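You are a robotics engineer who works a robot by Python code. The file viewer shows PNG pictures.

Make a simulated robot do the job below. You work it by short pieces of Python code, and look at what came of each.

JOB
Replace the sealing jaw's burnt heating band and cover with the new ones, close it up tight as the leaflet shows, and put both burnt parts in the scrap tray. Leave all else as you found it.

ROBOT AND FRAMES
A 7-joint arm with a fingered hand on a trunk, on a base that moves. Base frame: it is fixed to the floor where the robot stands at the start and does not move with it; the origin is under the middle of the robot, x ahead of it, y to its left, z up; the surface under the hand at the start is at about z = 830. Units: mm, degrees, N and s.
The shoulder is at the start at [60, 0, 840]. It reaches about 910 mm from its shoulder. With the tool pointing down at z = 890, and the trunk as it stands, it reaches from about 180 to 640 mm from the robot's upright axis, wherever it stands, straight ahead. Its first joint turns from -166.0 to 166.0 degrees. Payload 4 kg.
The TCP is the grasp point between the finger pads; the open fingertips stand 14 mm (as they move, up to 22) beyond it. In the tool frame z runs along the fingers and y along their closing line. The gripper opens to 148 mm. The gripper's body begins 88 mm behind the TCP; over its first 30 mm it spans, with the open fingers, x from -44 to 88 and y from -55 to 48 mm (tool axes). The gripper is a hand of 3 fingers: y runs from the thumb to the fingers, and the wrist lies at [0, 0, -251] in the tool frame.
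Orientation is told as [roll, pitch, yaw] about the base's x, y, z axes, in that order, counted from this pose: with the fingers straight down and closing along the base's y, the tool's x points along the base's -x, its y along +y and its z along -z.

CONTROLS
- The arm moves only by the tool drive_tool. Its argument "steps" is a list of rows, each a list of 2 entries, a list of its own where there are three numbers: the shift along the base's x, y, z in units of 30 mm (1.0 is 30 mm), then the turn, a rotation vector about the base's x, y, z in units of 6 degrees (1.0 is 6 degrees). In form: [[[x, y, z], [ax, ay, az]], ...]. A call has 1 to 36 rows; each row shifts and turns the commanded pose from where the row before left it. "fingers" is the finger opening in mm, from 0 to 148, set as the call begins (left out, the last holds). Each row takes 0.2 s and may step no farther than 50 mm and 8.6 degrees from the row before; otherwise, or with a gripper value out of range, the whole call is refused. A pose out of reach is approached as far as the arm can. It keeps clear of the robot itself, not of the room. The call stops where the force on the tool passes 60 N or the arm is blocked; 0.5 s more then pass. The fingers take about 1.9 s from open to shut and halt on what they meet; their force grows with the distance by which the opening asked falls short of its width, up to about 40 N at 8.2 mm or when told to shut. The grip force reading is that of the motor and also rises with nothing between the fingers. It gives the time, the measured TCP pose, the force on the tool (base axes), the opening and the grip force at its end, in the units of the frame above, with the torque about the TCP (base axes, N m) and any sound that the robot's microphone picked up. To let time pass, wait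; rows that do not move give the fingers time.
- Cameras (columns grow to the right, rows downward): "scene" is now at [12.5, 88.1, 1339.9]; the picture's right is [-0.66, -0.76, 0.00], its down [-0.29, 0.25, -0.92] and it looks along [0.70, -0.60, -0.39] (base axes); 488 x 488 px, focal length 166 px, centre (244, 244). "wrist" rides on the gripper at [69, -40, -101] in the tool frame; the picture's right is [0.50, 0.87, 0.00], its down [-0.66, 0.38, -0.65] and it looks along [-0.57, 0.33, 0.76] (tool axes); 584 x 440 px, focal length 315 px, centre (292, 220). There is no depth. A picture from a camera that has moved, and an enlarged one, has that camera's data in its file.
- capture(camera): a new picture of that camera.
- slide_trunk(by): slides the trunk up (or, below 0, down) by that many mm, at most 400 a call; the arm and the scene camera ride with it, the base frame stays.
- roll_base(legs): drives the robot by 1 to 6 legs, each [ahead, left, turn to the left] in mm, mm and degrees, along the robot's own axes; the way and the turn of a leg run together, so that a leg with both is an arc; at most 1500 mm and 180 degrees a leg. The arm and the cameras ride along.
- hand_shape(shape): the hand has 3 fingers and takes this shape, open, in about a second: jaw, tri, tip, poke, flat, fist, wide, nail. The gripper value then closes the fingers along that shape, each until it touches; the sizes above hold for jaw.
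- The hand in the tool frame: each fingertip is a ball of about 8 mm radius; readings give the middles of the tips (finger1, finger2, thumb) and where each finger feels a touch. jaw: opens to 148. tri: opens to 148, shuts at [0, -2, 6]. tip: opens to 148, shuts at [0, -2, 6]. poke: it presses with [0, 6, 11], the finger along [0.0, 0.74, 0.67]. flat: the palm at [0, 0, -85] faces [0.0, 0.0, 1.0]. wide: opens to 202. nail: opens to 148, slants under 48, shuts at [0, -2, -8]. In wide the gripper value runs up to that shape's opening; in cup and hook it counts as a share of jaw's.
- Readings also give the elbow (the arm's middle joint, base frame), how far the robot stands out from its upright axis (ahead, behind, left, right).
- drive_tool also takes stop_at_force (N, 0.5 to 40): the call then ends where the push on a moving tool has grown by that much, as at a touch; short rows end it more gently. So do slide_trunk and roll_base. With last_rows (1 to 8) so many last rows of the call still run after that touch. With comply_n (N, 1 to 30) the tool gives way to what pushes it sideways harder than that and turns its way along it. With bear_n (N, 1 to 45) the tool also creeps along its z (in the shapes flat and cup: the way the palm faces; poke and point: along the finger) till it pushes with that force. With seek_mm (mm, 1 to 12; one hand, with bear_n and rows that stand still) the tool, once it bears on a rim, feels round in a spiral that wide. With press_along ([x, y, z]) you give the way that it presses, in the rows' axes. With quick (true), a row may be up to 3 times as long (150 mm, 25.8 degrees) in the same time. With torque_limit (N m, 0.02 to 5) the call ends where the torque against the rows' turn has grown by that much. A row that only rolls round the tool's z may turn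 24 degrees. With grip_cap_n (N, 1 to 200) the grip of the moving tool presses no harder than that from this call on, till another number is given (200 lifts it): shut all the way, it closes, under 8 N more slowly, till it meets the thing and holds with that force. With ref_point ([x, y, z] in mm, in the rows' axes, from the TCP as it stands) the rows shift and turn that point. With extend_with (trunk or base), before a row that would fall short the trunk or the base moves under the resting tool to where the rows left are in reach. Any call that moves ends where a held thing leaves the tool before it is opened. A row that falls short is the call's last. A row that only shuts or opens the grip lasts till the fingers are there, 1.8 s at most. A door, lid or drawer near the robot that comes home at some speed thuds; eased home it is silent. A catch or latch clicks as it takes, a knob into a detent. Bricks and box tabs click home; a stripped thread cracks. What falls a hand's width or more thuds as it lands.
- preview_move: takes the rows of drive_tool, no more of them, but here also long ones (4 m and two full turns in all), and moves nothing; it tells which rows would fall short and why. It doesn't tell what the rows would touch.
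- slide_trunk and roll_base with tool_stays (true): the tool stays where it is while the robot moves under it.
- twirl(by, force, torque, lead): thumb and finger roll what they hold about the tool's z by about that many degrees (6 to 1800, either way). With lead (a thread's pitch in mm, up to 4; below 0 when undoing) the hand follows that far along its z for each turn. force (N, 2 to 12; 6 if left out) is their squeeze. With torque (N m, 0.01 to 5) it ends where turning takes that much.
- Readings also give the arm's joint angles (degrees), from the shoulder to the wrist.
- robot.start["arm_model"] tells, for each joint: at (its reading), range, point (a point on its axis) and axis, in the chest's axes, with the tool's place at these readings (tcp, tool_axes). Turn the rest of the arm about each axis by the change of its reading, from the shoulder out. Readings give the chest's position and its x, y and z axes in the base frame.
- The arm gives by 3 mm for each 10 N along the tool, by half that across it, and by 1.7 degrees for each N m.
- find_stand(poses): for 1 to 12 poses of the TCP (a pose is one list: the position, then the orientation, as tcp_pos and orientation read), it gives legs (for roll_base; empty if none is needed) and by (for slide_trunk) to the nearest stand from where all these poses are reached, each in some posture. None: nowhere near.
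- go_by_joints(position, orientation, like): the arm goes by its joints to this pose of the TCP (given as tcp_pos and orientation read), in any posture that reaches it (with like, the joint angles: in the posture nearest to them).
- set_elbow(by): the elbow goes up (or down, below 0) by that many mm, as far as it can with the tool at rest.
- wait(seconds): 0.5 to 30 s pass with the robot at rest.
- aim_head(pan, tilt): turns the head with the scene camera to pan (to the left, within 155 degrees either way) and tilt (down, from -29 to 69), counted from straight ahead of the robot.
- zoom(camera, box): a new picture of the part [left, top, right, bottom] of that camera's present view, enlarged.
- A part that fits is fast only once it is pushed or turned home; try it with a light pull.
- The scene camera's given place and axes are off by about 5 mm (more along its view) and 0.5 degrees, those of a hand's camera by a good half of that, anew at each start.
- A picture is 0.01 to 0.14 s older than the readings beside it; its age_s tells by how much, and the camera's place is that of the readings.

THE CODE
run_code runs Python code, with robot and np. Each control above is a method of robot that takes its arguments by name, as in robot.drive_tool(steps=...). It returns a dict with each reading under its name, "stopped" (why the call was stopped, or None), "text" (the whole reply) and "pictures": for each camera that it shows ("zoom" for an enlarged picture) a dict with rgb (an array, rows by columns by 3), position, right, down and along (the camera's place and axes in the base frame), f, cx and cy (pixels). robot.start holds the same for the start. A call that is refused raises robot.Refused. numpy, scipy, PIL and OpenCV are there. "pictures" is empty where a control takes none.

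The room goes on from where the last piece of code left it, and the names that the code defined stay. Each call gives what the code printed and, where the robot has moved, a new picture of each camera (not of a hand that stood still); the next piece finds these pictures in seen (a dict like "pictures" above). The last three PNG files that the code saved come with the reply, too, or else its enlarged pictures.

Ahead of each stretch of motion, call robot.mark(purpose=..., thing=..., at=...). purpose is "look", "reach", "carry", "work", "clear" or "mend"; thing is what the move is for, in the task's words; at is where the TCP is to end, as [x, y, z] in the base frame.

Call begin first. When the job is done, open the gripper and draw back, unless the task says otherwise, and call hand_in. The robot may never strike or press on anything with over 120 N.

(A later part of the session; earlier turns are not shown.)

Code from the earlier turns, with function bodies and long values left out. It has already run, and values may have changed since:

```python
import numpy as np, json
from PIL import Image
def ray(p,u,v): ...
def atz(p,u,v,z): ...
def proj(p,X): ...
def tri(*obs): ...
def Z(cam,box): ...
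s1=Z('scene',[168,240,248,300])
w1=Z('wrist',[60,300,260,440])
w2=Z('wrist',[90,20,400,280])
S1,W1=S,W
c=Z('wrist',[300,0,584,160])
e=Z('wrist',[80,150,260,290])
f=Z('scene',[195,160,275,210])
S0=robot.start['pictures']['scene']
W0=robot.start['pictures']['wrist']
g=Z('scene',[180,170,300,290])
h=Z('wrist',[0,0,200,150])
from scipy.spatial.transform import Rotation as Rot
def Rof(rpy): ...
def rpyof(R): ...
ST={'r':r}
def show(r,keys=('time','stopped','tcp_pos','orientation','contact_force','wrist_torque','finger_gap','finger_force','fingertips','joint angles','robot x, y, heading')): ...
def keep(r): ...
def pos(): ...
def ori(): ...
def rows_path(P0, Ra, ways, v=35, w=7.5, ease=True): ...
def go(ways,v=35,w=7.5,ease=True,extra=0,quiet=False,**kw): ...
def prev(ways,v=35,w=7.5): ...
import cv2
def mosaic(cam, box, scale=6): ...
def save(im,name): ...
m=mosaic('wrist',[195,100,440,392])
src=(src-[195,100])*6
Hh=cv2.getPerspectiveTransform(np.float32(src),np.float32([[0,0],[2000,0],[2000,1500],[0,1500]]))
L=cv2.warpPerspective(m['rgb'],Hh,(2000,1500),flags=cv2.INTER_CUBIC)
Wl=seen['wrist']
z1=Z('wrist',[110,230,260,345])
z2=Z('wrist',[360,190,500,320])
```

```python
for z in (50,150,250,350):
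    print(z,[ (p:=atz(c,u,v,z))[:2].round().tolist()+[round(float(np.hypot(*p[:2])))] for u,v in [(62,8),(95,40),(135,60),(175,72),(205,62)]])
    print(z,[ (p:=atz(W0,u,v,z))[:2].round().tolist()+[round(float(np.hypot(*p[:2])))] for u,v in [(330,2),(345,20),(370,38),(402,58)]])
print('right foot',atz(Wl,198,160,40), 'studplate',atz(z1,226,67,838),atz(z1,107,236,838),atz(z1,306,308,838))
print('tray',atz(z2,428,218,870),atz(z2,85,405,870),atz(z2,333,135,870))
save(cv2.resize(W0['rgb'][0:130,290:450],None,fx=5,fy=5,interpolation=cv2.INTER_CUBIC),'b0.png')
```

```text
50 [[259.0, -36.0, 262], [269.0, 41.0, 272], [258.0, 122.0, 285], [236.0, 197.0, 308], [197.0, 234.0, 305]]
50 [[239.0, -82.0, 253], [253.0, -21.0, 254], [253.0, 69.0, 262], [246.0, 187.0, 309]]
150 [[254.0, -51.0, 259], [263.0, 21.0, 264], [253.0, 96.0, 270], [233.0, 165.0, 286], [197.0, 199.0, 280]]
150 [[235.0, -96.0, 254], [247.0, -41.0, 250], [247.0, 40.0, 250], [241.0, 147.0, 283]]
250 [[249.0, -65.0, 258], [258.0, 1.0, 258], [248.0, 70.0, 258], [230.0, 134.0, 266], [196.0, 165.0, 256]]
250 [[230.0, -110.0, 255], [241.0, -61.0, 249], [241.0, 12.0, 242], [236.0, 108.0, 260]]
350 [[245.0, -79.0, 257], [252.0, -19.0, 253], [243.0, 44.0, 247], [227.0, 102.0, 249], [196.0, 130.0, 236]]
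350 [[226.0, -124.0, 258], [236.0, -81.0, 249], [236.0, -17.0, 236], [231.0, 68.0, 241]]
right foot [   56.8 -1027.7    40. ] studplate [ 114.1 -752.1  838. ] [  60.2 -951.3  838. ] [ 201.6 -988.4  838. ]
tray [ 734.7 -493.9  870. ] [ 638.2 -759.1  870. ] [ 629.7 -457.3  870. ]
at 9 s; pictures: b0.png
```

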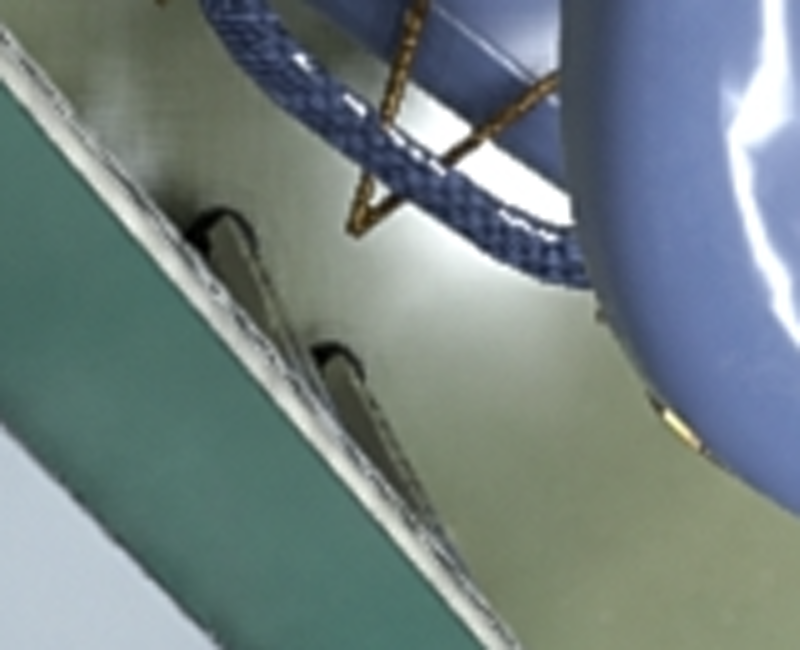

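```python
robot.mark(purpose='reach',thing='sealing jaw',at=[320,-502,1238])
r=keep(robot.roll_base(legs=[[15,-150,0],[90,-112,0]]));show(r,None)
```

```text
time: 12.0
tcp_pos: [319.8, -501.4, 1238.6]
orientation: [0.1, -0.1, -98.1]
contact_force: [0.3, -0.9, 0.3]
wrist_torque: [0.03, -0.06, -0.03]
finger_gap: 147.9
finger_force: 0.0
shape: jaw
fingertips: [[70.9, 40.8, 6.9], [-71.4, 40.4, 6.4], [-0.6, -81.8, 6.5]]
joint angles: [25.3, -14.6, -25.1, 106.4, -6.0, 86.8, -41.3]
elbow: [111.9, -249.2, 1471.3]
trunk travel left (down, up): [-572.0, 18.0]
robot x, y, heading: [101.5, -259.9, -0.2]
stands out: [277.0, 350.0, 323.0, 327.0]
chest position: [105.1, -260.4, 1137.1]
chest axes: [[1.0, 0.0, 0.0002], [0.0, 1.0, -0.0002], [-0.0002, 0.0002, 1.0]]
head pan, tilt: [-35.0, 61.9]
at 12 s; pictures: scene, wrist
```

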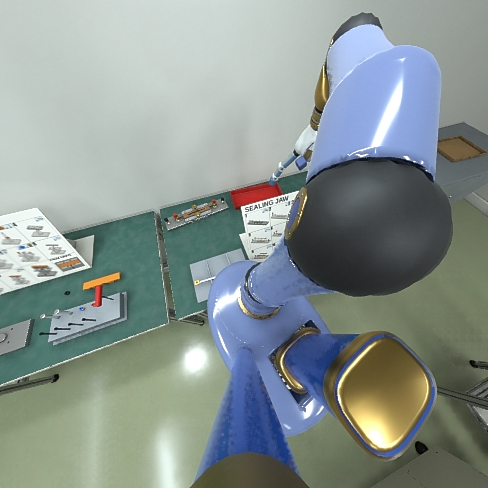

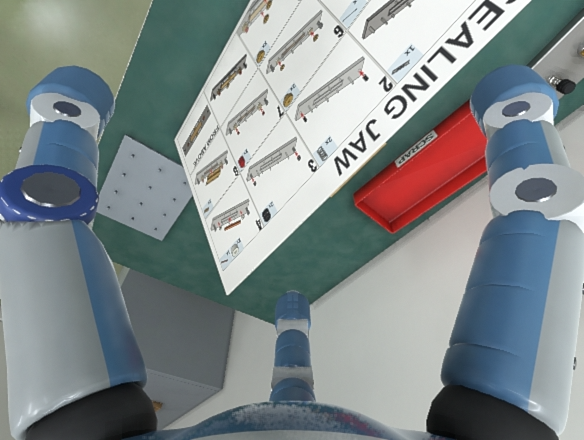

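```python
W2=seen['wrist'];S2=seen['scene']
z1=Z('wrist',[310,120,420,220]); save(z1['rgb'],'p1.png')
m=mosaic('wrist',[170,0,440,300])
src=np.float32([[226,294],[175,139]])
# homography from leaflet plane
C_bl=np.array([301.6,-339,833]);C_tl=np.array([446.4,-378.2,1097]);wd=atz(W2,175,139,833)-C_bl;print(wd,np.linalg.norm(wd))
src=np.float32([proj(m,C_tl),proj(m,C_tl+wd),proj(m,C_bl+wd),proj(m,C_bl)])
Hh=cv2.getPerspectiveTransform(src,np.float32([[0,0],[2600,0],[2600,1950],[0,1950]]))
L2=cv2.warpPerspective(m['rgb'],Hh,(2600,1950),flags=cv2.INTER_CUBIC);save(L2[700:,600:],'leaf2.png')
```

```text
[-105.4 -399.6    0. ] 413.2944040256981
at 12 s; pictures: p1.png, leaf2.png
```

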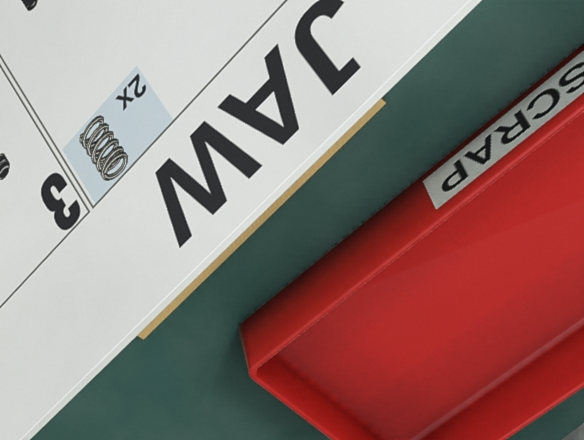

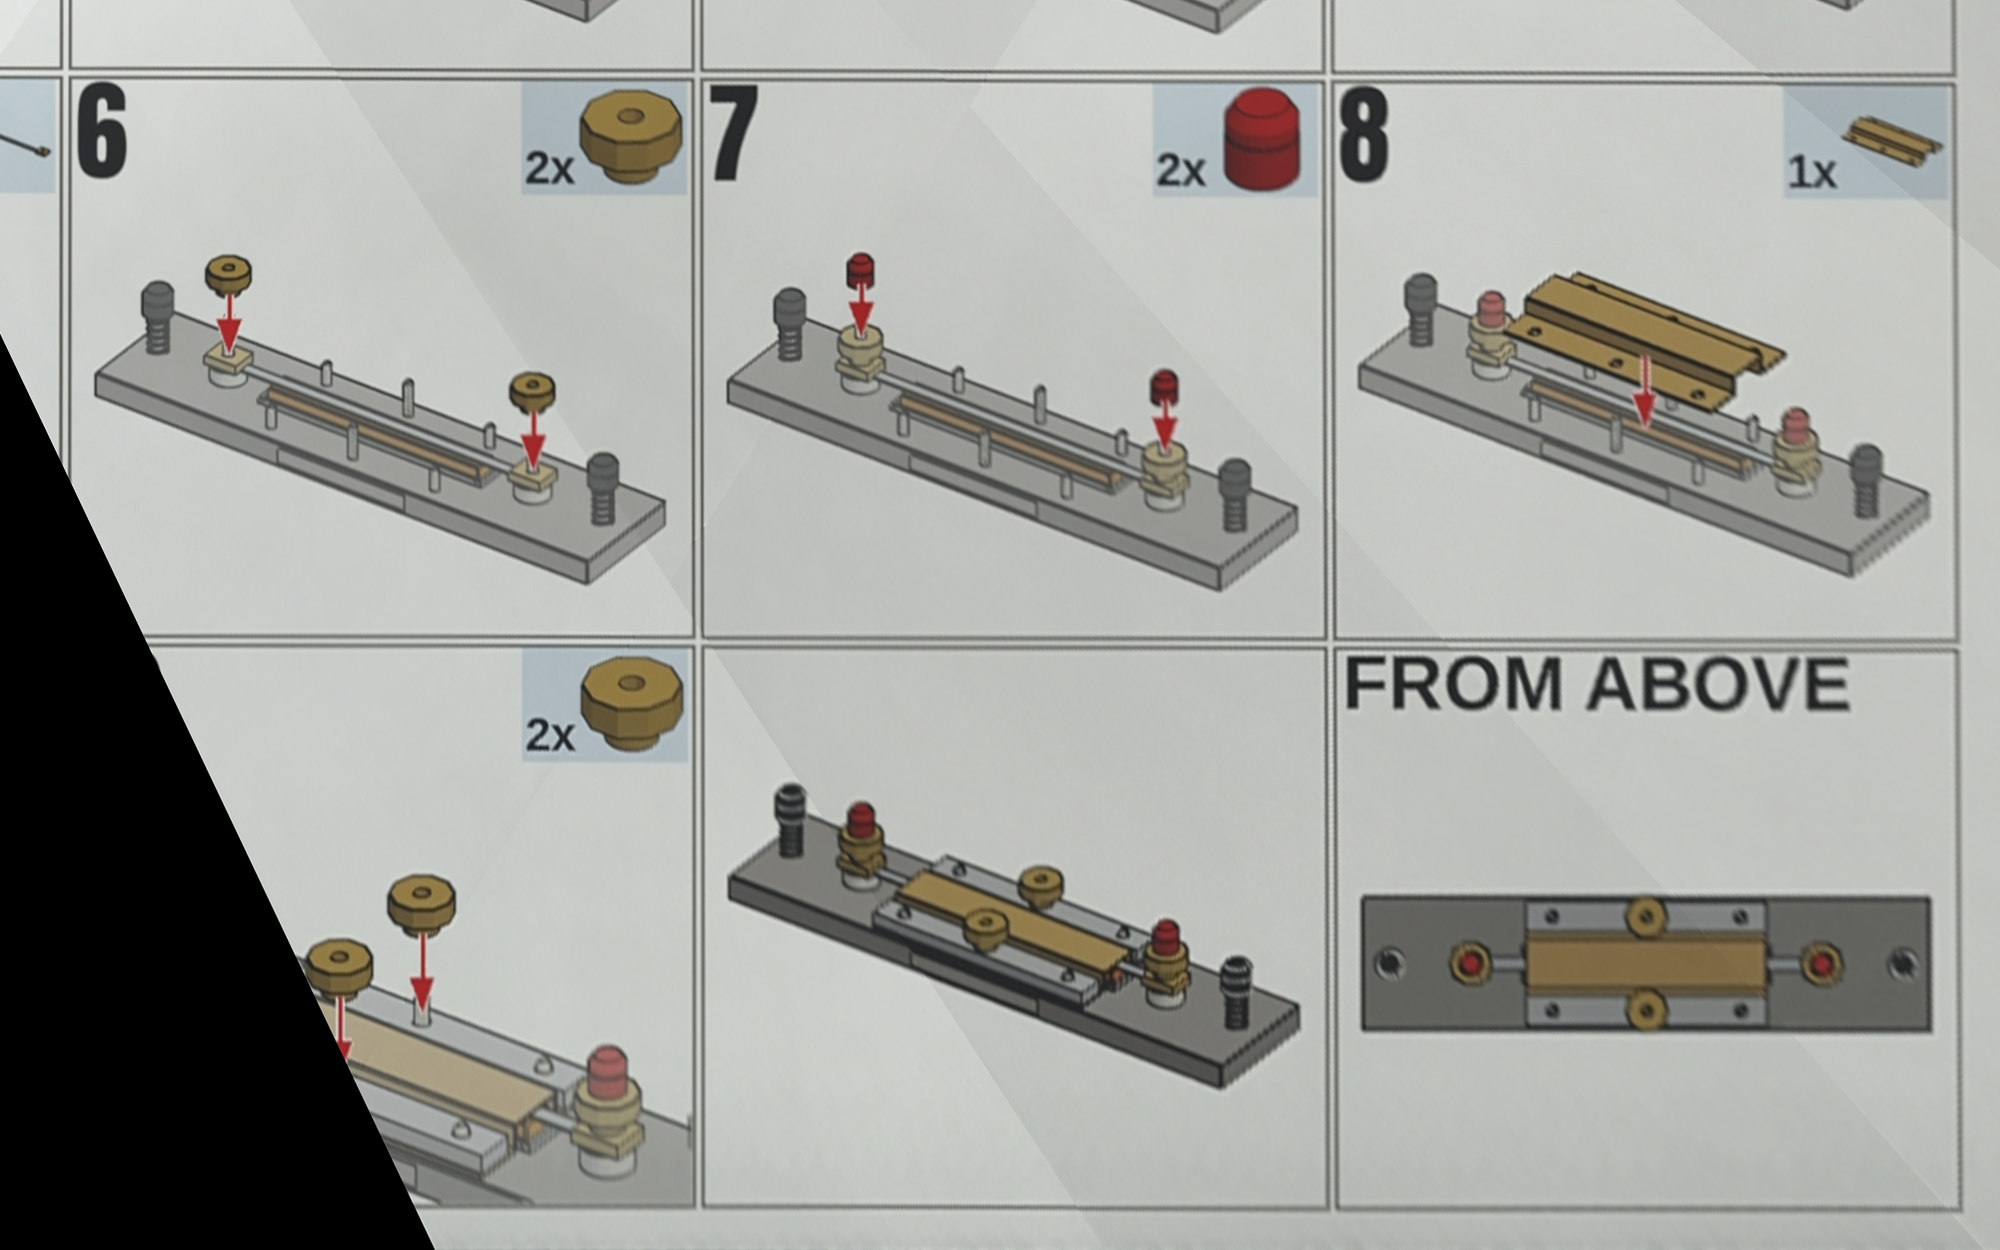

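```python
robot.mark(purpose='reach',thing='front thumb nut',at=[700,-265,985])
r=keep(robot.hand_shape(shape='tip'));show(r)
ways=[([540,-340,1190],[0,0,-98]),([660,-275,1070],[0,0,-98]),([700,-265,985],[0,0,-98])]
prev(ways)
r=go(ways,fingers=70);print(r['elbow'],r['chest position'])
```

```text
time: 12.9
tcp_pos: [319.7, -501.3, 1238.5]
orientation: [0.1, -0.1, -98.1]
contact_force: [-0.1, -0.2, -0.3]
wrist_torque: [0.0, -0.01, -0.03]
finger_gap: 147.9
finger_force: 0.0
fingertips: [[70.9, 40.8, 6.9], [-71.4, 40.4, 6.4], [-0.6, -81.8, 6.5]]
joint angles: [25.3, -14.6, -25.1, 106.4, -6.0, 86.8, -41.3]
robot x, y, heading: [101.3, -259.6, -0.2]
every row is in reach
fingertips at the last pose, as now bent (base frame): [[751.0, -201.0, 980.0], [731.0, -342.0, 979.0], [619.0, -255.0, 979.0]]
time: 17.0
tcp_pos: [701.7, -266.0, 983.6]
orientation: [0.0, -0.1, -98.1]
contact_force: [-0.2, -0.1, -0.4]
wrist_torque: [0.02, -0.01, -0.06]
finger_gap: 69.1
finger_force: 0.1
fingertips: [[36.9, 21.2, 6.3], [-37.3, 21.1, 5.4], [0.5, -43.2, 6.7]]
joint angles: [1.2, 39.4, 1.3, 82.5, -0.9, 58.1, 8.3]
joints allow a turn about the tool's z of: [200.0, -210.0]
robot x, y, heading: [101.3, -259.6, -0.2]
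[404.9, -267.1, 1373.0] [105.1, -260.3, 1137.1]
at 17 s; pictures: scene, wrist
```

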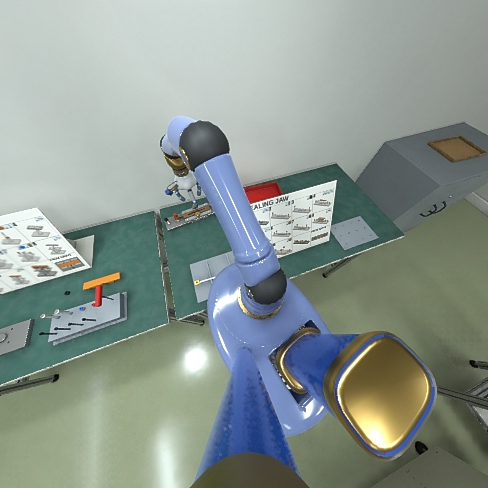

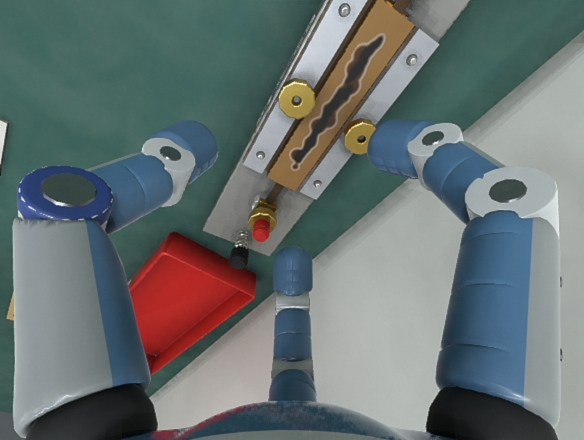

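```python
def grab(cam,box,scale=6,name=None):
    m=mosaic(cam,box,scale);m['tcp']=pos();m['ori']=ori();m['cam']=cam;m['tips']=np.array(ST['r']['fingertips'])
    if name: save(m['rgb'],name)
    return m
V={}
V['a']=grab('wrist',[195,0,475,280],5,'va.png')
V['sa']=grab('scene',[158,170,240,235],6,'sa.png')
```

```text
at 17 s; pictures: va.png, sa.png
```

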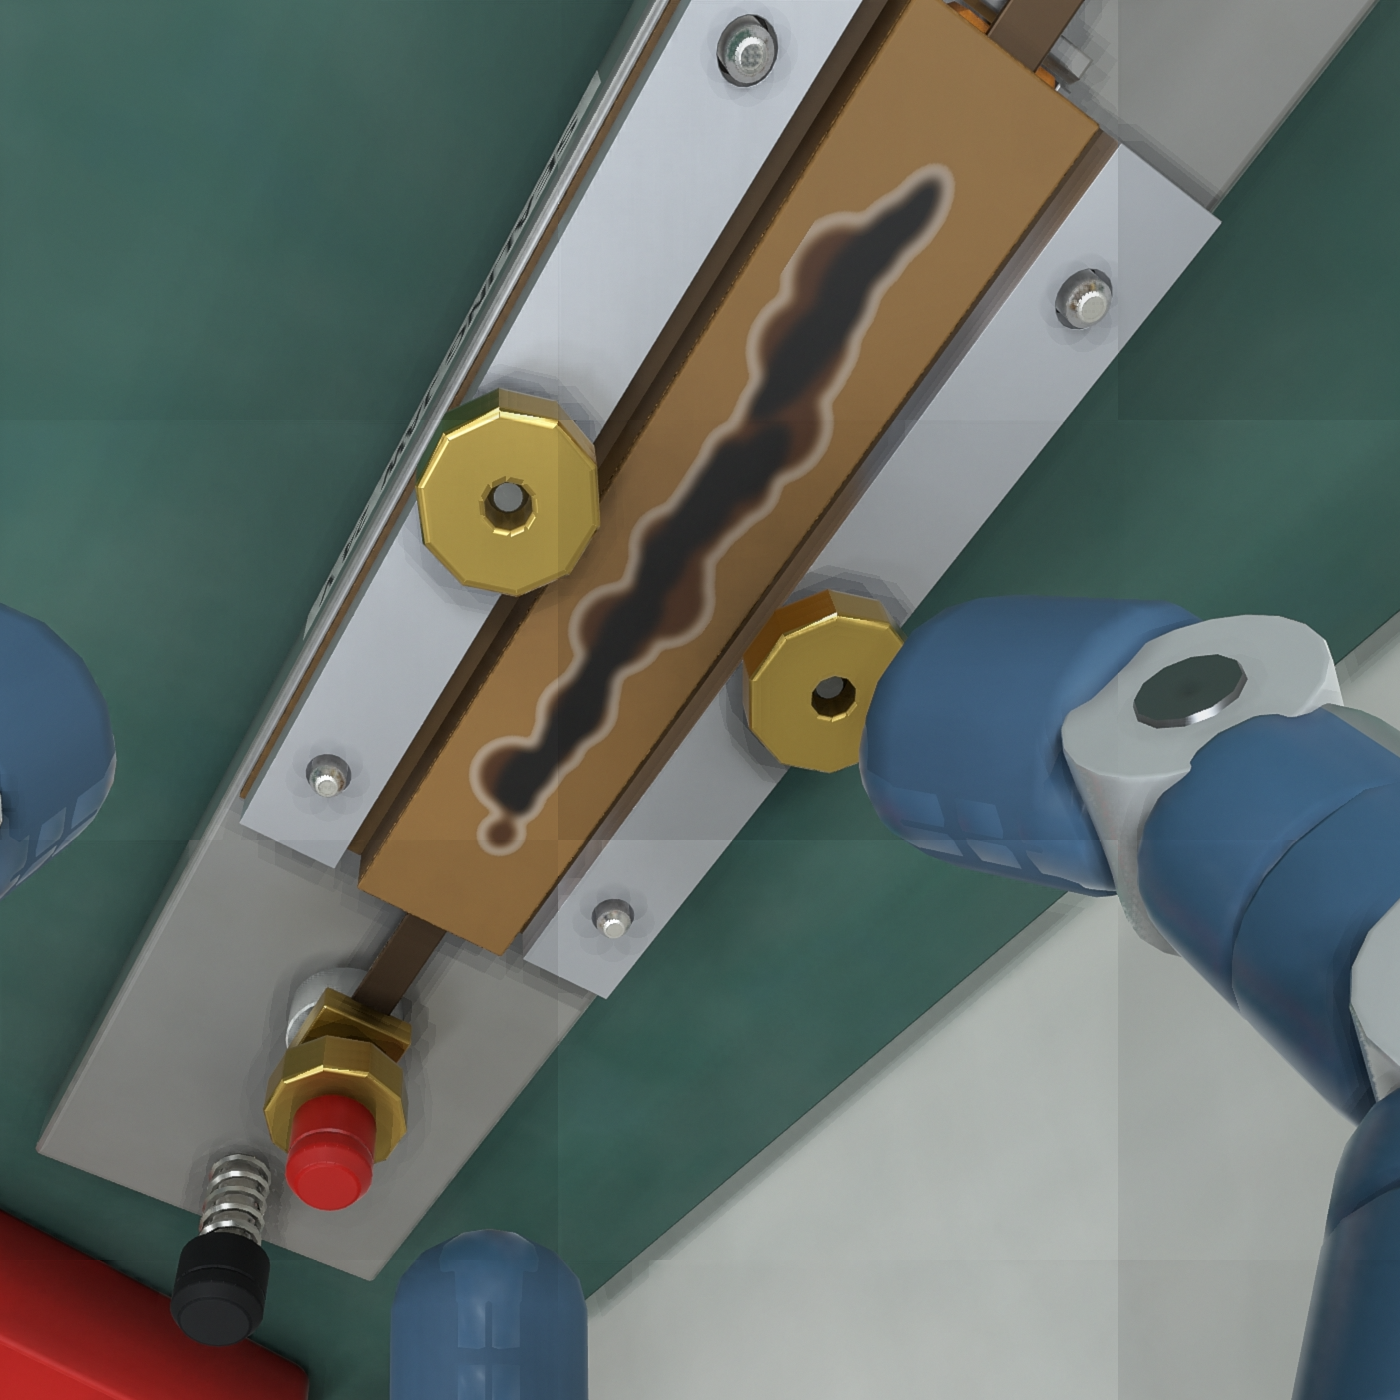

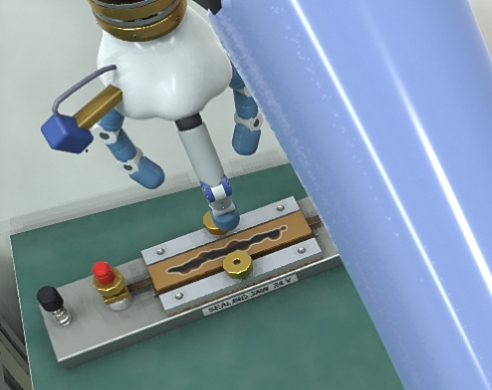

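```python
A_=V['a'];SA=V['sa']
OB=dict(nutF=[(e,266,184),(f,203,231),(A_,508,507),(SA,237,262),(s1,251,247)],
nutB=[(e,234,232),(f,181,193),(A_,833,698),(s1,227,217)],
pFL=[(e,349,210),(f,150,259),(A_,747,56),(SA,179,296)],
pBL=[(e,316,255),(f,129,223),(A_,1089,306),(SA,161,251)],
pFR=[(e,191,129),(f,257,222),(A_,326,782),(SA,301,250)],
pBR=[(e,163,180),(f,233,187),(A_,614,925),(SA,280,208)],
capR=[(e,79,150),(f,289,160),(A_,328,1186)],
capL=[(e,383,296),(f,86,228),(SA,100,268)],
sBL=[(e,331,270),(f,112,221),(A_,1221,222),(SA,141,251)],
sBR=[(e,136,175),(f,244,179),(A_,606,997),(SA,294,197)])
for k,o in OB.items():
    print(k,*tri(*o),' wrist only',*tri(*[x for x in o if x[0] is e or x[0] is A_]) if k!='capL' else '')
print(A_['position'],A_['tcp'])
```

```text
nutF [ 701.3 -264.5  872.1] [4.6, 2.4, 2.4, 2.2, 2.3]  wrist only [ 703.2 -262.3  869.6] [2.3, 2.3]
nutB [ 753.  -270.8  877.1] [3.9, 3.1, 3.3, 1.8]  wrist only [ 757.7 -270.1  870.7] [2.2, 2.2]
pFL [ 710.2 -207.2  857.1] [4.4, 2.1, 1.7, 1.8]  wrist only [ 712.2 -205.4  853.2] [2.4, 2.4]
pBL [ 764.2 -215.2  858.9] [4.9, 2.1, 2.3, 2.6]  wrist only [ 768.5 -213.1  852.9] [2.6, 2.6]
pFR [ 693.9 -321.9  856.2] [4.9, 3.5, 1.8, 2.0]  wrist only [ 694.6 -319.1  856. ] [2.4, 2.4]
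pBR [ 748.7 -329.4  857.4] [5.4, 3.5, 2.1, 2.7]  wrist only [ 749.2 -326.3  856.7] [2.7, 2.7]
capR [ 713.8 -373.9  892.5] [4.6, 4.9, 2.3]  wrist only [ 714.5 -371.2  892.3] [2.6, 2.6]
capL [ 735.2 -161.1  901.7] [3.1, 0.6, 2.9]  wrist only
sBL [ 772.  -200.6  862. ] [5.2, 2.6, 2.6, 2.0]  wrist only [ 779.4 -198.4  851.4] [2.4, 2.4]
sBR [ 755.6 -347.1  854.4] [5.2, 3.7, 2.2, 3.1]  wrist only [ 755.8 -343.4  854.4] [2.0, 2.0]
[ 671.1 -192.5 1084.8] [ 701.7 -266.   983.6]
at 17 s; pictures: none, as the robot has not moved
```

```python
from scipy.optimize import least_squares
for p in (e,w1,w2,c,h,W0,W1,Wl,W2): p['cam']='wrist'
for p in (f,s1,g,S0,S1,S2): p['cam']='scene'
CAL={'wrist':np.zeros(6),'scene':np.zeros(6)}
def camof(p,cal=None):
    cal=CAL[p['cam']] if cal is None else cal
    R=np.c_[p['right'],p['down'],p['along']];U,_,Vt=np.linalg.svd(R);R=U@Vt
    return np.array(p['position'])+R@cal[:3],R@Rot.from_rotvec(np.radians(cal[3:])).as_matrix()
def cproj(p,X,cal=None):
    o,R=camof(p,cal);d=(np.array(X,float)-o)@R
    return np.stack([p['cx']+p['f']*d[...,0]/d[...,2],p['cy']+p['f']*d[...,1]/d[...,2]],-1)
def cray(p,u,v):
    o,R=camof(p);d=R@np.array([(u-p['cx'])/p['f'],(v-p['cy'])/p['f'],1]);return o,d/np.linalg.norm(d)
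def catz(p,u,v,z):
    o,d=cray(p,u,v);return o+d*(z-o[2])/d[2]
def ctri(*obs):
    A=np.zeros((3,3));b_=np.zeros(3);R=[]
    for p,u,v in obs:
        o,d=cray(p,u,v);M=np.eye(3)-np.outer(d,d);A+=M;b_+=M@o;R.append((M,o))
    X=np.linalg.solve(A,b_);return X,[round(float(np.linalg.norm(M@(X-o))),2) for M,o in R]
OB['capL'].append((w1,280,269));OB['capL'].append((s1,111,246))
OB['eyeL']=[(w2,419,359),(g,217,270)]
OB['plFL']=[(w2,540,287),(g,226,335),(c,104,182)]
OB['plBL']=[(w2,334,425),(g,183,218)]
OB['eyeR']=[(w2,108,104),(g,377,226),(Wl,342.5,92)]
OB['jawFL']=[(w1,445,166),(e,499,250)]
OB['jawFLt']=[(w1,441,189),(e,498,265),(SA,63,360)]
OB['blkL']=[(w1,369,279),(e,446,319),(SA,47,294),(f,38,249),(s1,48,272)]
OB['blkR']=[(A_,215,1316),(f,332,150),(s1,395,174)]
OB['covBL']=[(A_,1099,124),(e,343,256)]
OB['covFR']=[(A_,360,885),(e,159,128)]
def BA(OB,fixscene=False,sig_pose=(0.3,0.06),verbose=True):
    names=list(OB);pics=[]
    for k in names:
        for p,u,v in OB[k]:
            key=(p['cam'],tuple(np.round(p['position'],1)))
            if key not in pics: pics.append(key)
    X0=np.array([ctri(*OB[k])[0] for k in names])
    def res(x,rep=False):
        cal={'wrist':x[:6],'scene':x[6:12]};dp=x[12:12+6*len(pics)].reshape(-1,6);X=x[12+6*len(pics):].reshape(-1,3)
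        out=[x[:3]/3,x[3:6]/0.3,x[6:9]/5,x[9:12]/0.5,(dp[:,:3]/sig_pose[0]).ravel(),(dp[:,3:]/sig_pose[1]).ravel()]
        for i,k in enumerate(names):
            rr=[]
            for p,u,v in OB[k]:
                j=pics.index((p['cam'],tuple(np.round(p['position'],1))))
                er=(cproj(p,X[i],cal[p['cam']]+dp[j])-[u,v]);s=1.0 if p['f']<400 else 1.5
                out.append(er/s);rr.append(er.round(1).tolist())
            if rep: print(k,X[i],rr)
        return np.concatenate(out)
    x0=np.r_[CAL['wrist'],CAL['scene'],np.zeros(6*len(pics)),X0.ravel()]
    s=least_squares(res,x0,loss='soft_l1',f_scale=1.5)
    cov=np.linalg.inv(s.jac.T@s.jac);sd=np.sqrt(np.diag(cov))
    if verbose: res(s.x,True)
    print('wrist',s.x[:6].round(2).tolist(),'sd',sd[:6].round(2).tolist());print('scene',s.x[6:12].round(2).tolist(),sd[6:12].round(2).tolist())
    CAL['wrist']=s.x[:6].copy();CAL['scene']=s.x[6:12].copy()
    return dict(zip(names,s.x[12+6*len(pics):].reshape(-1,3)))
PT=BA(OB)
```

```text
nutF [ 702.5 -263.6  871.1] [[0.8, -0.9], [0.3, -2.2], [0.1, 0.0], [0.5, 0.7], [-0.5, -0.3]]
nutB [ 757.5 -271.5  872.5] [[1.0, 0.3], [-0.4, -0.2], [-0.0, 0.2], [0.4, 0.7]]
pFL [ 710.9 -206.3  857.2] [[0.5, -0.3], [0.9, -0.5], [0.1, -0.1], [0.7, -0.5]]
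pBL [ 767.1 -214.5  856.7] [[-0.1, -0.3], [0.4, -0.3], [0.1, -0.1], [-0.0, -0.1]]
pFR [ 693.8 -320.9  857.6] [[-0.0, -0.2], [-0.2, -0.6], [0.0, -0.2], [0.4, -0.4]]
pBR [ 749.5 -329.   857.9] [[-1.2, 0.5], [0.5, -0.0], [-0.0, -0.5], [-0.0, -0.8]]
capR [ 714.3 -374.4  893.5] [[-1.8, 0.6], [-0.5, -0.7], [-0.1, -0.5]]
capL [ 747.8 -160.7  891.1] [[0.2, 1.0], [-0.3, 0.1], [1.2, -0.0], [-0.1, 0.2], [0.1, 0.8]]
sBL [ 776.3 -199.6  858.3] [[0.2, 0.9], [-0.2, 1.1], [-0.1, 0.0], [0.3, -0.3]]
sBR [ 756.  -346.1  854.8] [[0.3, -0.4], [0.0, 0.4], [0.0, 0.3], [-0.7, 0.2]]
eyeL [380.3 -88.4 849. ] [[0.0, -0.0], [-0.0, -0.0]]
plFL [304.2 -50.7 836.3] [[-0.4, 0.1], [-0.3, -0.3], [0.7, -0.4]]
plBL [481.3 -98.9 834.8] [[-0.1, 0.1], [0.0, 0.2]]
eyeR [ 316.5 -294.4  851.7] [[0.2, 0.0], [-0.6, -0.3], [-0.4, 0.3]]
jawFL [722.7 -89.5 826. ] [[-0.1, -0.0], [0.1, 0.0]]
jawFLt [720.8 -89.7 841.3] [[-0.3, 0.4], [-0.8, -3.2], [-3.4, 0.3]]
blkL [ 755.6 -110.9  883.9] [[0.1, 0.2], [-0.5, 0.4], [-0.2, -0.3], [-0.4, 1.5], [0.7, 0.1]]
blkR [ 706.8 -423.3  885.5] [[0.0, 0.3], [0.2, 1.5], [-0.7, -0.0]]
covBL [ 754.  -196.3  860.7] [[-0.0, 0.1], [0.6, 0.1]]
covFR [ 705.9 -339.8  854.6] [[0.0, 0.3], [1.0, -0.4]]
wrist [-0.41, -0.26, -3.46, -0.17, -0.23, 0.1] sd [1.48, 2.08, 1.98, 0.15, 0.16, 0.15]
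scene [0.41, 0.15, -1.32, -0.08, -0.17, -0.16] [3.71, 3.57, 2.72, 0.23, 0.24, 0.16]
at 17 s; pictures: none, as the robot has not moved
```

```python
robot.mark(purpose='reach',thing='front thumb nut',at=[702.5,-263.6,905])
r=go([([702.5,-263.6,905],[0,0,-98.6])],v=25,fingers=46)
V['b']=grab('wrist',[170,0,490,330],5,'vb.png')
```

```text
time: 18.5
tcp_pos: [701.4, -263.9, 905.4]
orientation: [0.0, 0.0, -98.5]
contact_force: [-0.7, 0.4, 0.3]
wrist_torque: [0.0, 0.02, -0.05]
finger_gap: 44.9
finger_force: 0.0
fingertips: [[27.2, 15.5, 6.2], [-27.1, 15.1, 6.1], [-0.6, -30.5, 6.0]]
joint angles: [1.0, 46.4, 0.9, 84.9, -0.9, 48.7, 8.9]
joints allow a turn about the tool's z of: [200.0, -220.0]
robot x, y, heading: [101.3, -259.6, -0.2]
at 18 s; pictures: scene, wrist, vb.png
```

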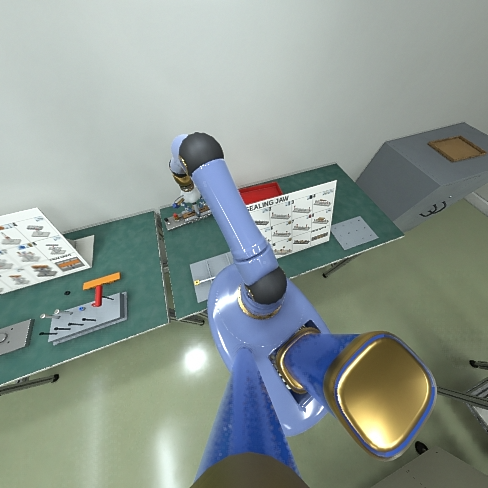

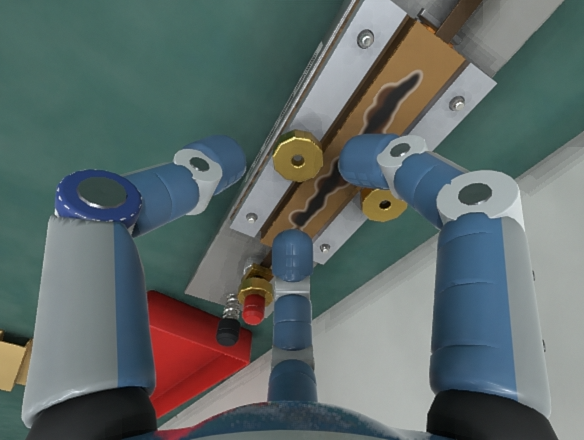

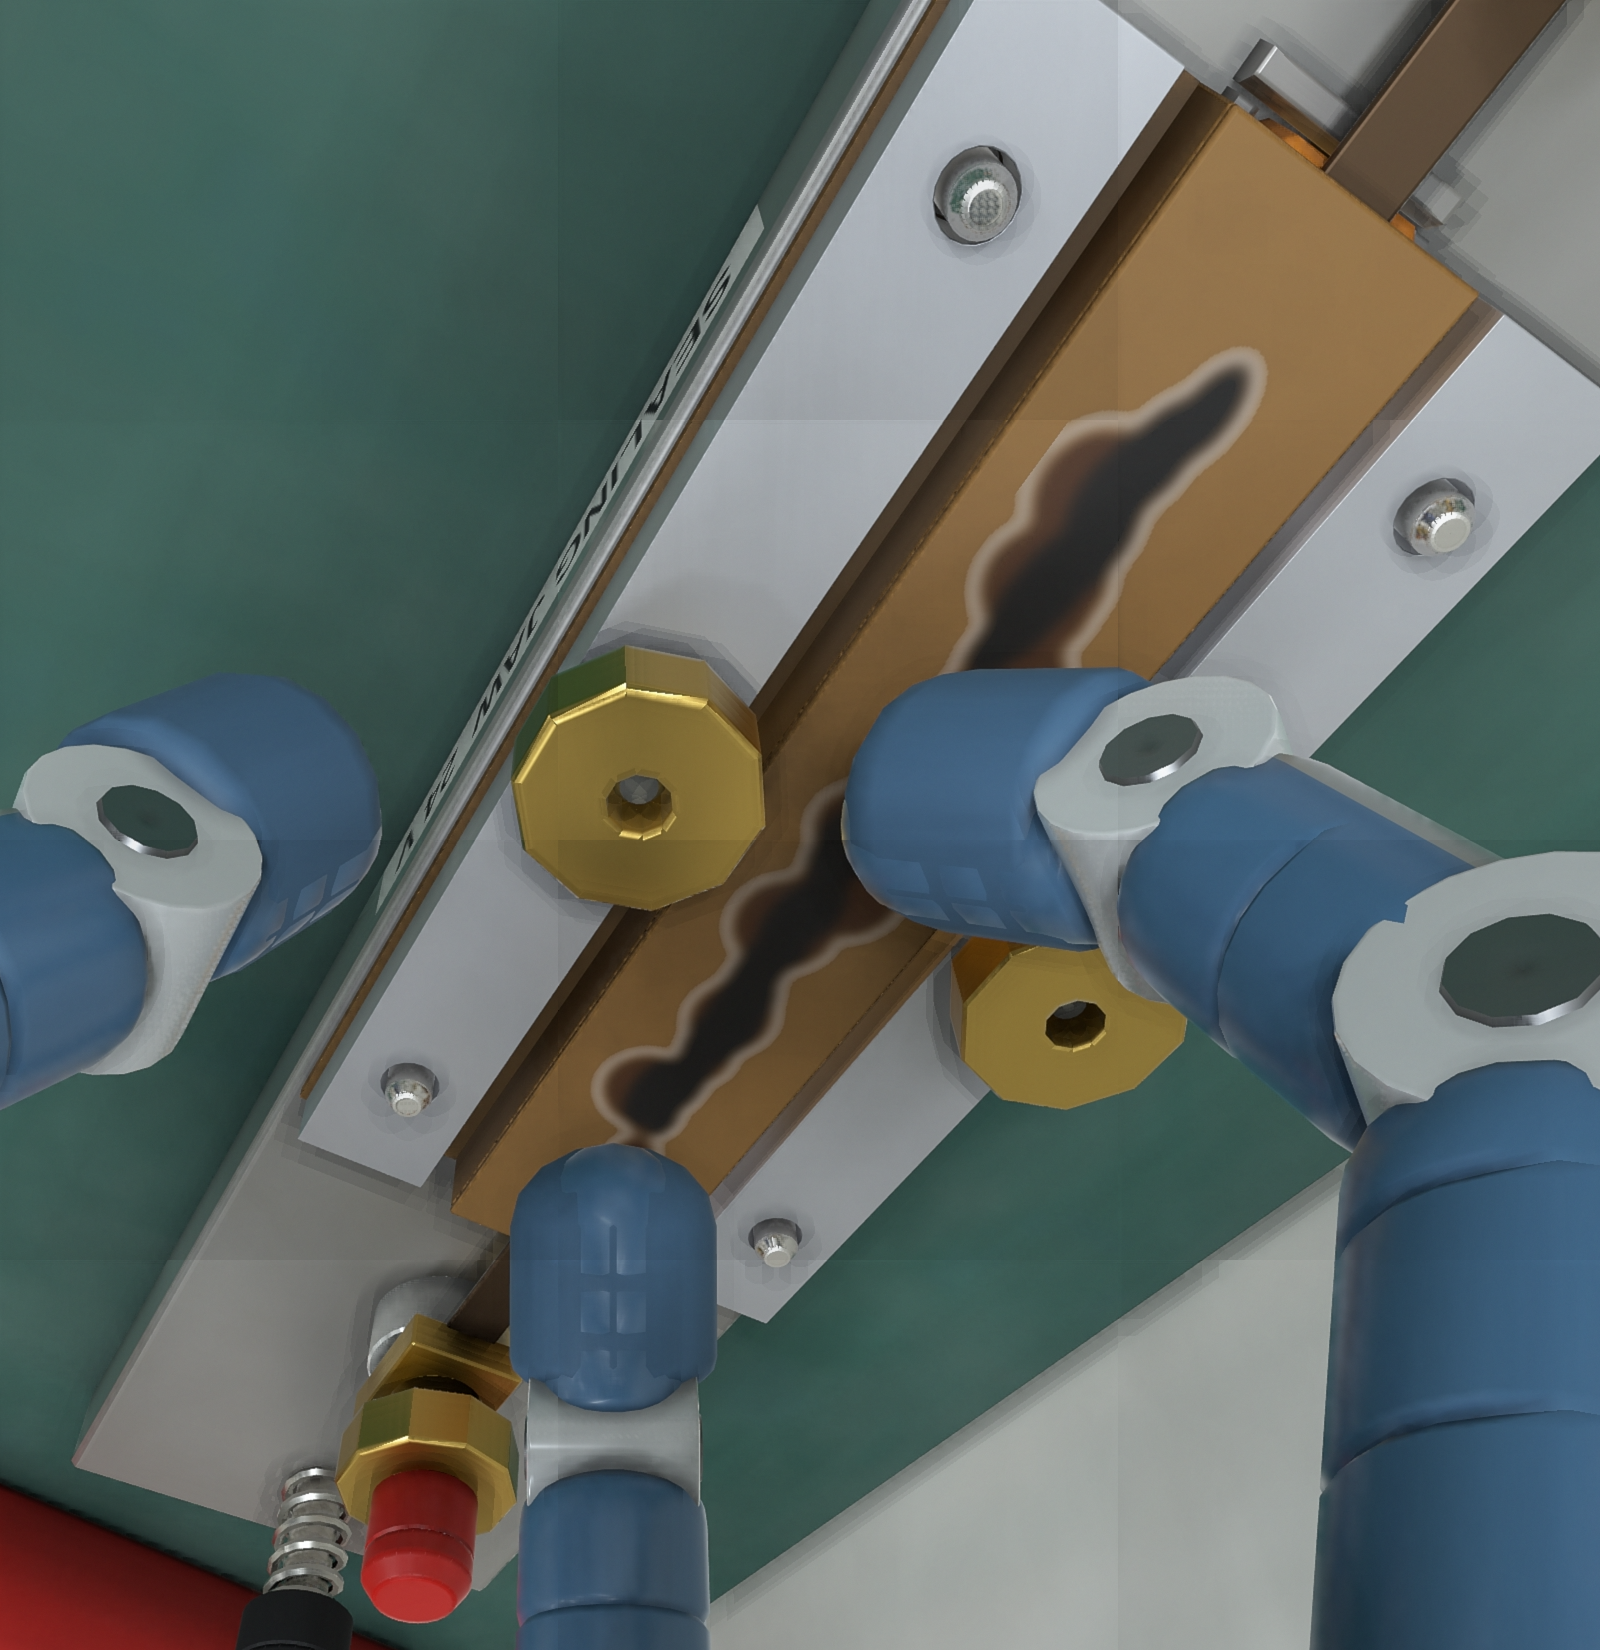

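```python
B_=V['b']
for k,uv in dict(nutF=(640,804),nutB=(1076,1026),pFL=(985,207),pBL=(1450,534),pFR=(408,1104),pBR=(777,1257),capR=(418,1599),sBR=(765,1323),covBL=(1477,295),covFR=(453,1209)).items(): OB[k].append((B_,)+uv)
OB['sBLi']=[(A_,1120,145),(B_,1502,316)]
OB['sFRo']=[(A_,240,823),(B_,299,1137),(e,177,110)]
OB['sFRi']=[(A_,335,869),(B_,420,1186)]
OB['flFR']=[(A_,243,798),(B_,305,1099)]
OB['jawFRt']=[(A_,41,1153),(B_,79,1467)]
OB['nutFc1']=[(A_,499,389),(B_,626,647)]
OB['nutFc2']=[(A_,500,416),(B_,626,692)]
OB['bandFR']=[(A_,353,999),(B_,452,1313)]
OB['lugR']=[(A_,327,989),(B_,419,1317)]
OB['sFRo']=OB['sFRo'][:2]
PT=BA(OB)
C0=(PT['pFL']+PT['pBL']+PT['pFR']+PT['pBR'])/4
dv=(PT['pFL']+PT['pBL']-PT['pFR']-PT['pBR']);JY=-np.degrees(np.arctan2(dv[0],dv[1]));print(C0,JY)
def JR(): 
    t=np.radians(JY);return np.array([[np.cos(t),-np.sin(t),0],[np.sin(t),np.cos(t),0],[0,0,1]])
def J(a,b,z): 
    p=C0+JR()@np.array([a,b,0.]);p[2]=z;return p
def toJ(X):
    q=JR().T@(np.array(X)-C0);q[2]=X[2];return q
for k in PT: print(k,toJ(PT[k]))
```

```text
nutF [ 702.3 -263.7  870.6] [[0.8, -1.8], [0.6, -1.5], [0.3, -1.1], [1.1, 1.3], [-0.3, -0.1], [0.1, 0.9]]
nutB [ 757.9 -271.8  871.3] [[0.7, -1.0], [0.0, 0.7], [0.3, -0.7], [0.7, 1.3], [0.0, 0.9]]
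pFL [ 710.8 -206.   858. ] [[0.5, 0.3], [0.8, -0.8], [2.8, -0.2], [0.5, -0.7], [-1.4, 0.1]]
pBL [ 766.  -214.   859.7] [[-0.3, 1.5], [0.3, -1.7], [1.2, 0.1], [-0.6, -0.9], [-1.1, -0.4]]
pFR [ 693.7 -320.4  858.8] [[-0.1, 0.7], [-0.4, -1.0], [0.5, 1.0], [0.0, -0.6], [-0.6, -1.0]]
pBR [ 748.8 -328.1  859.6] [[-1.0, 1.6], [0.2, -0.5], [-0.6, 0.4], [-0.5, -0.9], [0.2, -0.8]]
capR [ 714.5 -374.4  893.4] [[-2.0, 0.2], [-0.4, -0.4], [1.4, -0.7], [-1.1, 0.1]]
capL [ 748.4 -160.5  890.8] [[0.1, 0.9], [-0.4, 0.4], [1.4, 0.1], [-0.2, 0.3], [-0.1, 0.7]]
sBL [ 776.1 -199.4  858.7] [[0.1, 1.1], [-0.1, 1.1], [-0.1, 0.0], [0.4, -0.2]]
sBR [ 755.7 -345.9  855.1] [[0.2, -0.7], [0.1, 0.7], [-0.7, -0.0], [-0.4, 0.5], [0.7, 0.3]]
eyeL [380.7 -88.6 849.3] [[0.1, -0.1], [-0.1, -0.2]]
plFL [304.6 -50.9 836.7] [[-0.3, -0.0], [-0.3, -0.4], [0.6, -0.3]]
plBL [481.6 -99.  835. ] [[-0.1, 0.1], [0.0, 0.2]]
eyeR [ 316.2 -294.   853.7] [[0.3, -0.1], [-0.4, -0.6], [-0.3, 0.3]]
jawFL [723.1 -89.3 825.6] [[-0.1, -0.0], [0.1, 0.0]]
jawFLt [721.5 -89.5 840.8] [[-0.3, 0.4], [-0.9, -3.1], [-3.3, 0.3]]
blkL [ 756.1 -110.7  883.5] [[0.1, 0.3], [-0.6, 0.4], [0.0, -0.1], [-0.5, 1.8], [0.5, -0.1]]
blkR [ 706.7 -423.2  885.6] [[0.0, 0.3], [0.3, 1.9], [-0.8, -0.2]]
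covBL [ 754.9 -196.3  857.9] [[-1.1, 0.5], [1.0, -1.9], [0.9, -0.2]]
covFR [ 705.5 -339.2  855.8] [[-0.9, 0.6], [1.1, 0.1], [0.6, -0.3]]
sBLi [ 760.5 -197.1  853.9] [[0.5, -0.7], [-0.3, 0.5]]
sFRo [ 682.8 -336.5  853. ] [[-0.6, -0.2], [0.5, 0.1]]
sFRi [ 700.6 -339.3  853.1] [[-1.6, -0.2], [1.1, 0.2]]
flFR [ 682.4 -335.6  846.4] [[-0.2, -0.1], [0.2, 0.0]]
jawFRt [ 666.6 -434.6  843.9] [[0.0, 0.0], [-0.0, -0.0]]
nutFc1 [ 696.5 -252.4  861.6] [[-0.2, -0.0], [0.1, 0.0]]
nutFc2 [ 696.9 -253.7  868.7] [[-0.9, -0.0], [0.6, 0.0]]
bandFR [ 714.2 -369.7  846.8] [[0.2, 0.0], [-0.2, -0.0]]
lugR [ 707.6 -363.1  855.1] [[1.0, 0.1], [-0.8, -0.1]]
wrist [-1.24, 0.63, -3.34, -0.09, -0.15, 0.11] sd [1.35, 2.0, 2.0, 0.13, 0.15, 0.15]
scene [0.5, -0.65, -1.83, -0.12, -0.18, -0.19] [3.73, 3.57, 2.75, 0.22, 0.23, 0.15]
[ 729.8 -267.1  859. ] -8.544973149755576
nutF [-27.7  -0.6 870.6]
nutB [ 28.5  -0.4 871.3]
pFL [-27.9  57.6 858. ]
pBL [ 27.9  57.9 859.7]
pFR [-27.8 -58.1 858.8]
pBR [ 27.8 -57.5 859.6]
capR [   0.7 -108.4  893.4]
capL [  2.5 108.2 890.8]
sBL [ 35.7  73.8 858.7]
sBR [ 37.3 -74.  855.1]
eyeL [-371.8  124.7  849.3]
plFL [-452.7  150.7  836.7]
plBL [-270.5  129.4  835. ]
eyeR [-405.1  -88.1  853.7]
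jawFL [-33.  174.9 825.6]
jawFLt [-34.7 174.5 840.8]
blkL [  2.8 158.6 883.5]
blkR [   0.3 -157.7  885.6]
covBL [ 14.3  73.8 857.9]
covFR [-13.3 -74.9 855.8]
sBLi [ 19.9  73.8 853.9]
sFRo [-36.2 -75.6 853. ]
sFRi [-18.1 -75.7 853.1]
flFR [-36.7 -74.8 846.4]
jawFRt [ -37.6 -175.   843.9]
nutFc1 [-35.2   9.6 861.6]
nutFc2 [-34.5   8.4 868.7]
bandFR [  -0.3 -103.8  846.8]
lugR [ -7.8 -98.2 855.1]
at 18 s; pictures: none, as the robot has not moved
```

```python
robot.mark(purpose='reach',thing='front thumb nut',at=[702.3,-263.5,873])
r=go([([702.3,-263.5,873],[0,0,-98.6])],v=10,fingers=40,stop_at_force=5)
V['c']=grab('wrist',[200,130,400,300],6,'vc.png')
```

```text
time: 20.3
tcp_pos: [702.4, -263.1, 873.9]
orientation: [0.0, 0.0, -98.5]
contact_force: [0.2, 0.7, 0.7]
wrist_torque: [-0.03, -0.01, 0.0]
finger_gap: 39.4
finger_force: 0.0
fingertips: [[24.1, 14.4, 5.9], [-24.0, 13.6, 5.5], [0.1, -28.3, 6.2]]
joint angles: [0.8, 50.0, 0.9, 84.6, -0.9, 45.4, 9.0]
joints allow a turn about the tool's z of: [200.0, -220.0]
robot x, y, heading: [101.3, -259.6, -0.2]
at 20 s; pictures: scene, wrist, vc.png
```

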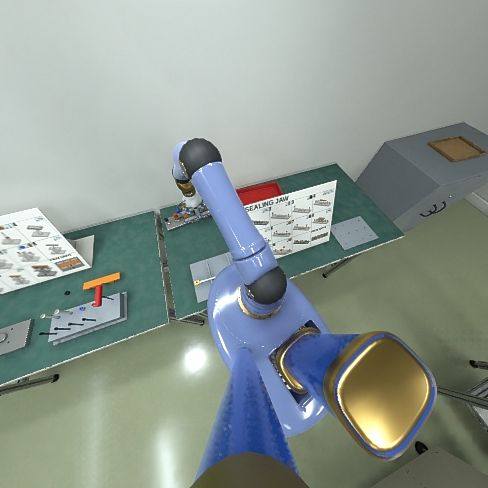

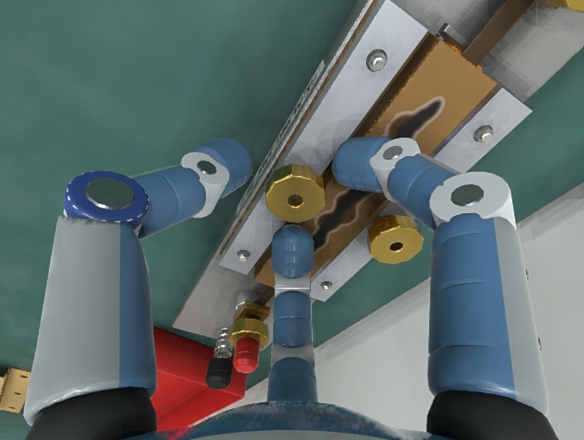

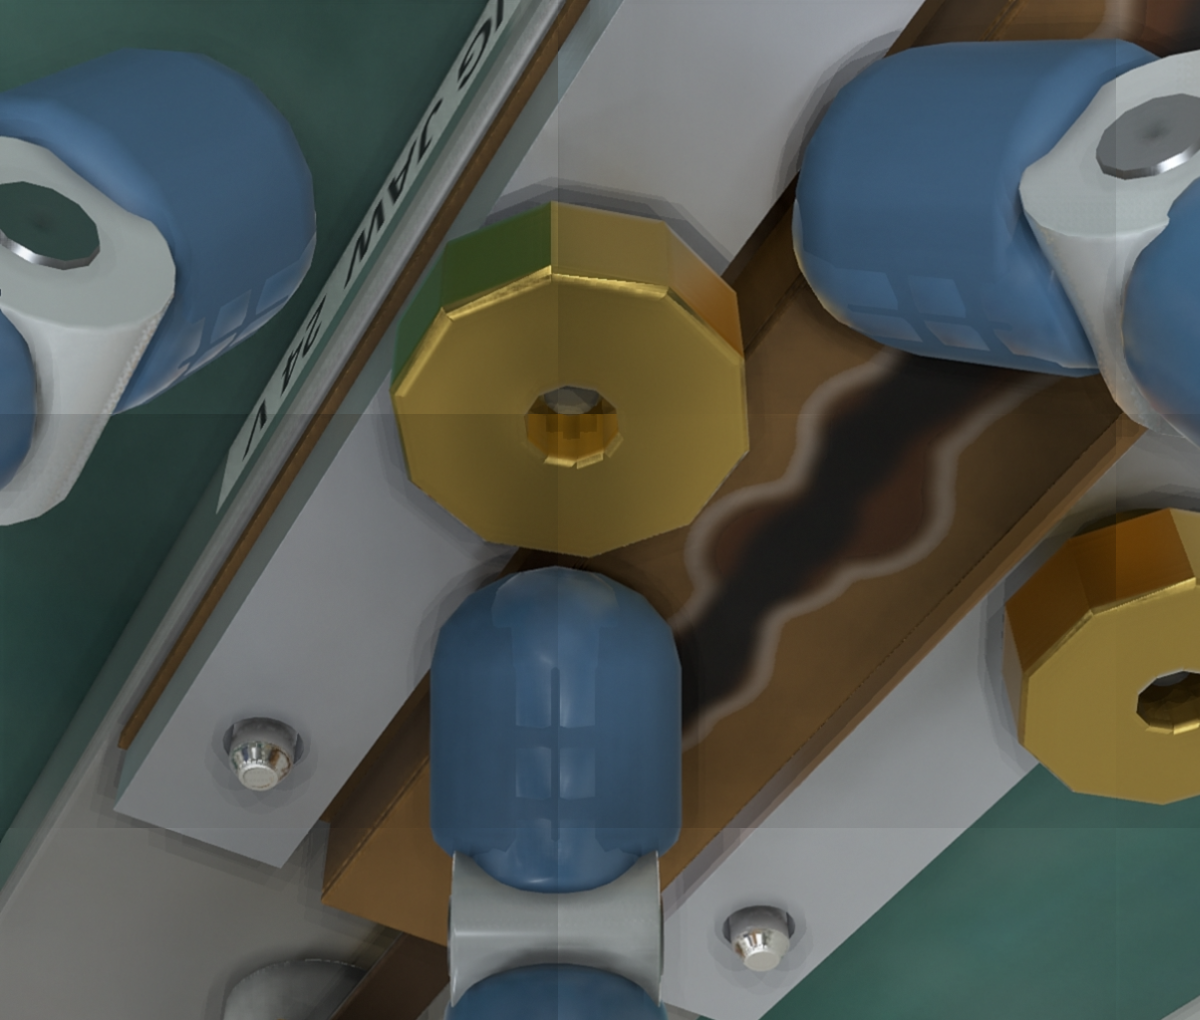

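```python
r=go([([703.4,-262.7,873],[0,0,-98.6])],v=10,fingers=32,extra=1)
robot.mark(purpose='work',thing='front thumb nut',at=[703.4,-262.7,874])
r=keep(robot.twirl(by=-360,lead=-1.0));show(r,None)
V['d']=grab('wrist',[200,130,400,300],6,'vd.png')
```

```text
time: 21.2
tcp_pos: [701.6, -262.0, 872.6]
orientation: [0.0, 0.0, -98.5]
contact_force: [0.5, -0.3, 2.0]
wrist_torque: [0.01, 0.02, -0.04]
finger_gap: 32.5
finger_force: 0.1
fingertips: [[15.6, 9.7, 3.1], [-16.6, 8.8, 2.2], [-0.1, -19.7, 3.0]]
touch: [[9.1, 5.8, 3.2], [-11.4, 6.9, 3.1], [0.0, -12.9, 3.1]]
joint angles: [0.7, 50.2, 0.9, 84.4, -0.9, 45.4, 9.1]
joints allow a turn about the tool's z of: [200.0, -220.0]
robot x, y, heading: [101.3, -259.6, -0.2]
time: 45.9
tcp_pos: [703.9, -262.2, 875.3]
orientation: [0.4, -0.3, 81.7]
contact_force: [-0.8, 0.4, 0.4]
mean force: [-0.1, 0.04, 0.03]
wrist_torque: [0.02, 0.0, 0.0]
finger_gap: 38.0
finger_force: 0.0
shape: tip
fingertips: [[23.1, 13.3, 6.4], [-22.1, 12.7, 5.6], [0.0, -26.6, 5.2]]
joint angles: [24.8, 57.4, 39.2, 83.9, -40.8, 53.8, -145.6]
elbow: [447.9, -368.0, 1290.9]
trunk travel left (down, up): [-572.0, 18.0]
robot x, y, heading: [101.3, -259.6, -0.2]
stands out: [668.0, 350.0, 323.0, 322.0]
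chest position: [105.2, -260.3, 1137.1]
chest axes: [[1.0, 0.0, -0.0001], [0.0, 1.0, 0.0], [0.0001, 0.0, 1.0]]
head pan, tilt: [-35.0, 61.9]
fingers rolled: -360.0
strokes: 3
at 46 s; pictures: scene, wrist, vd.png
```

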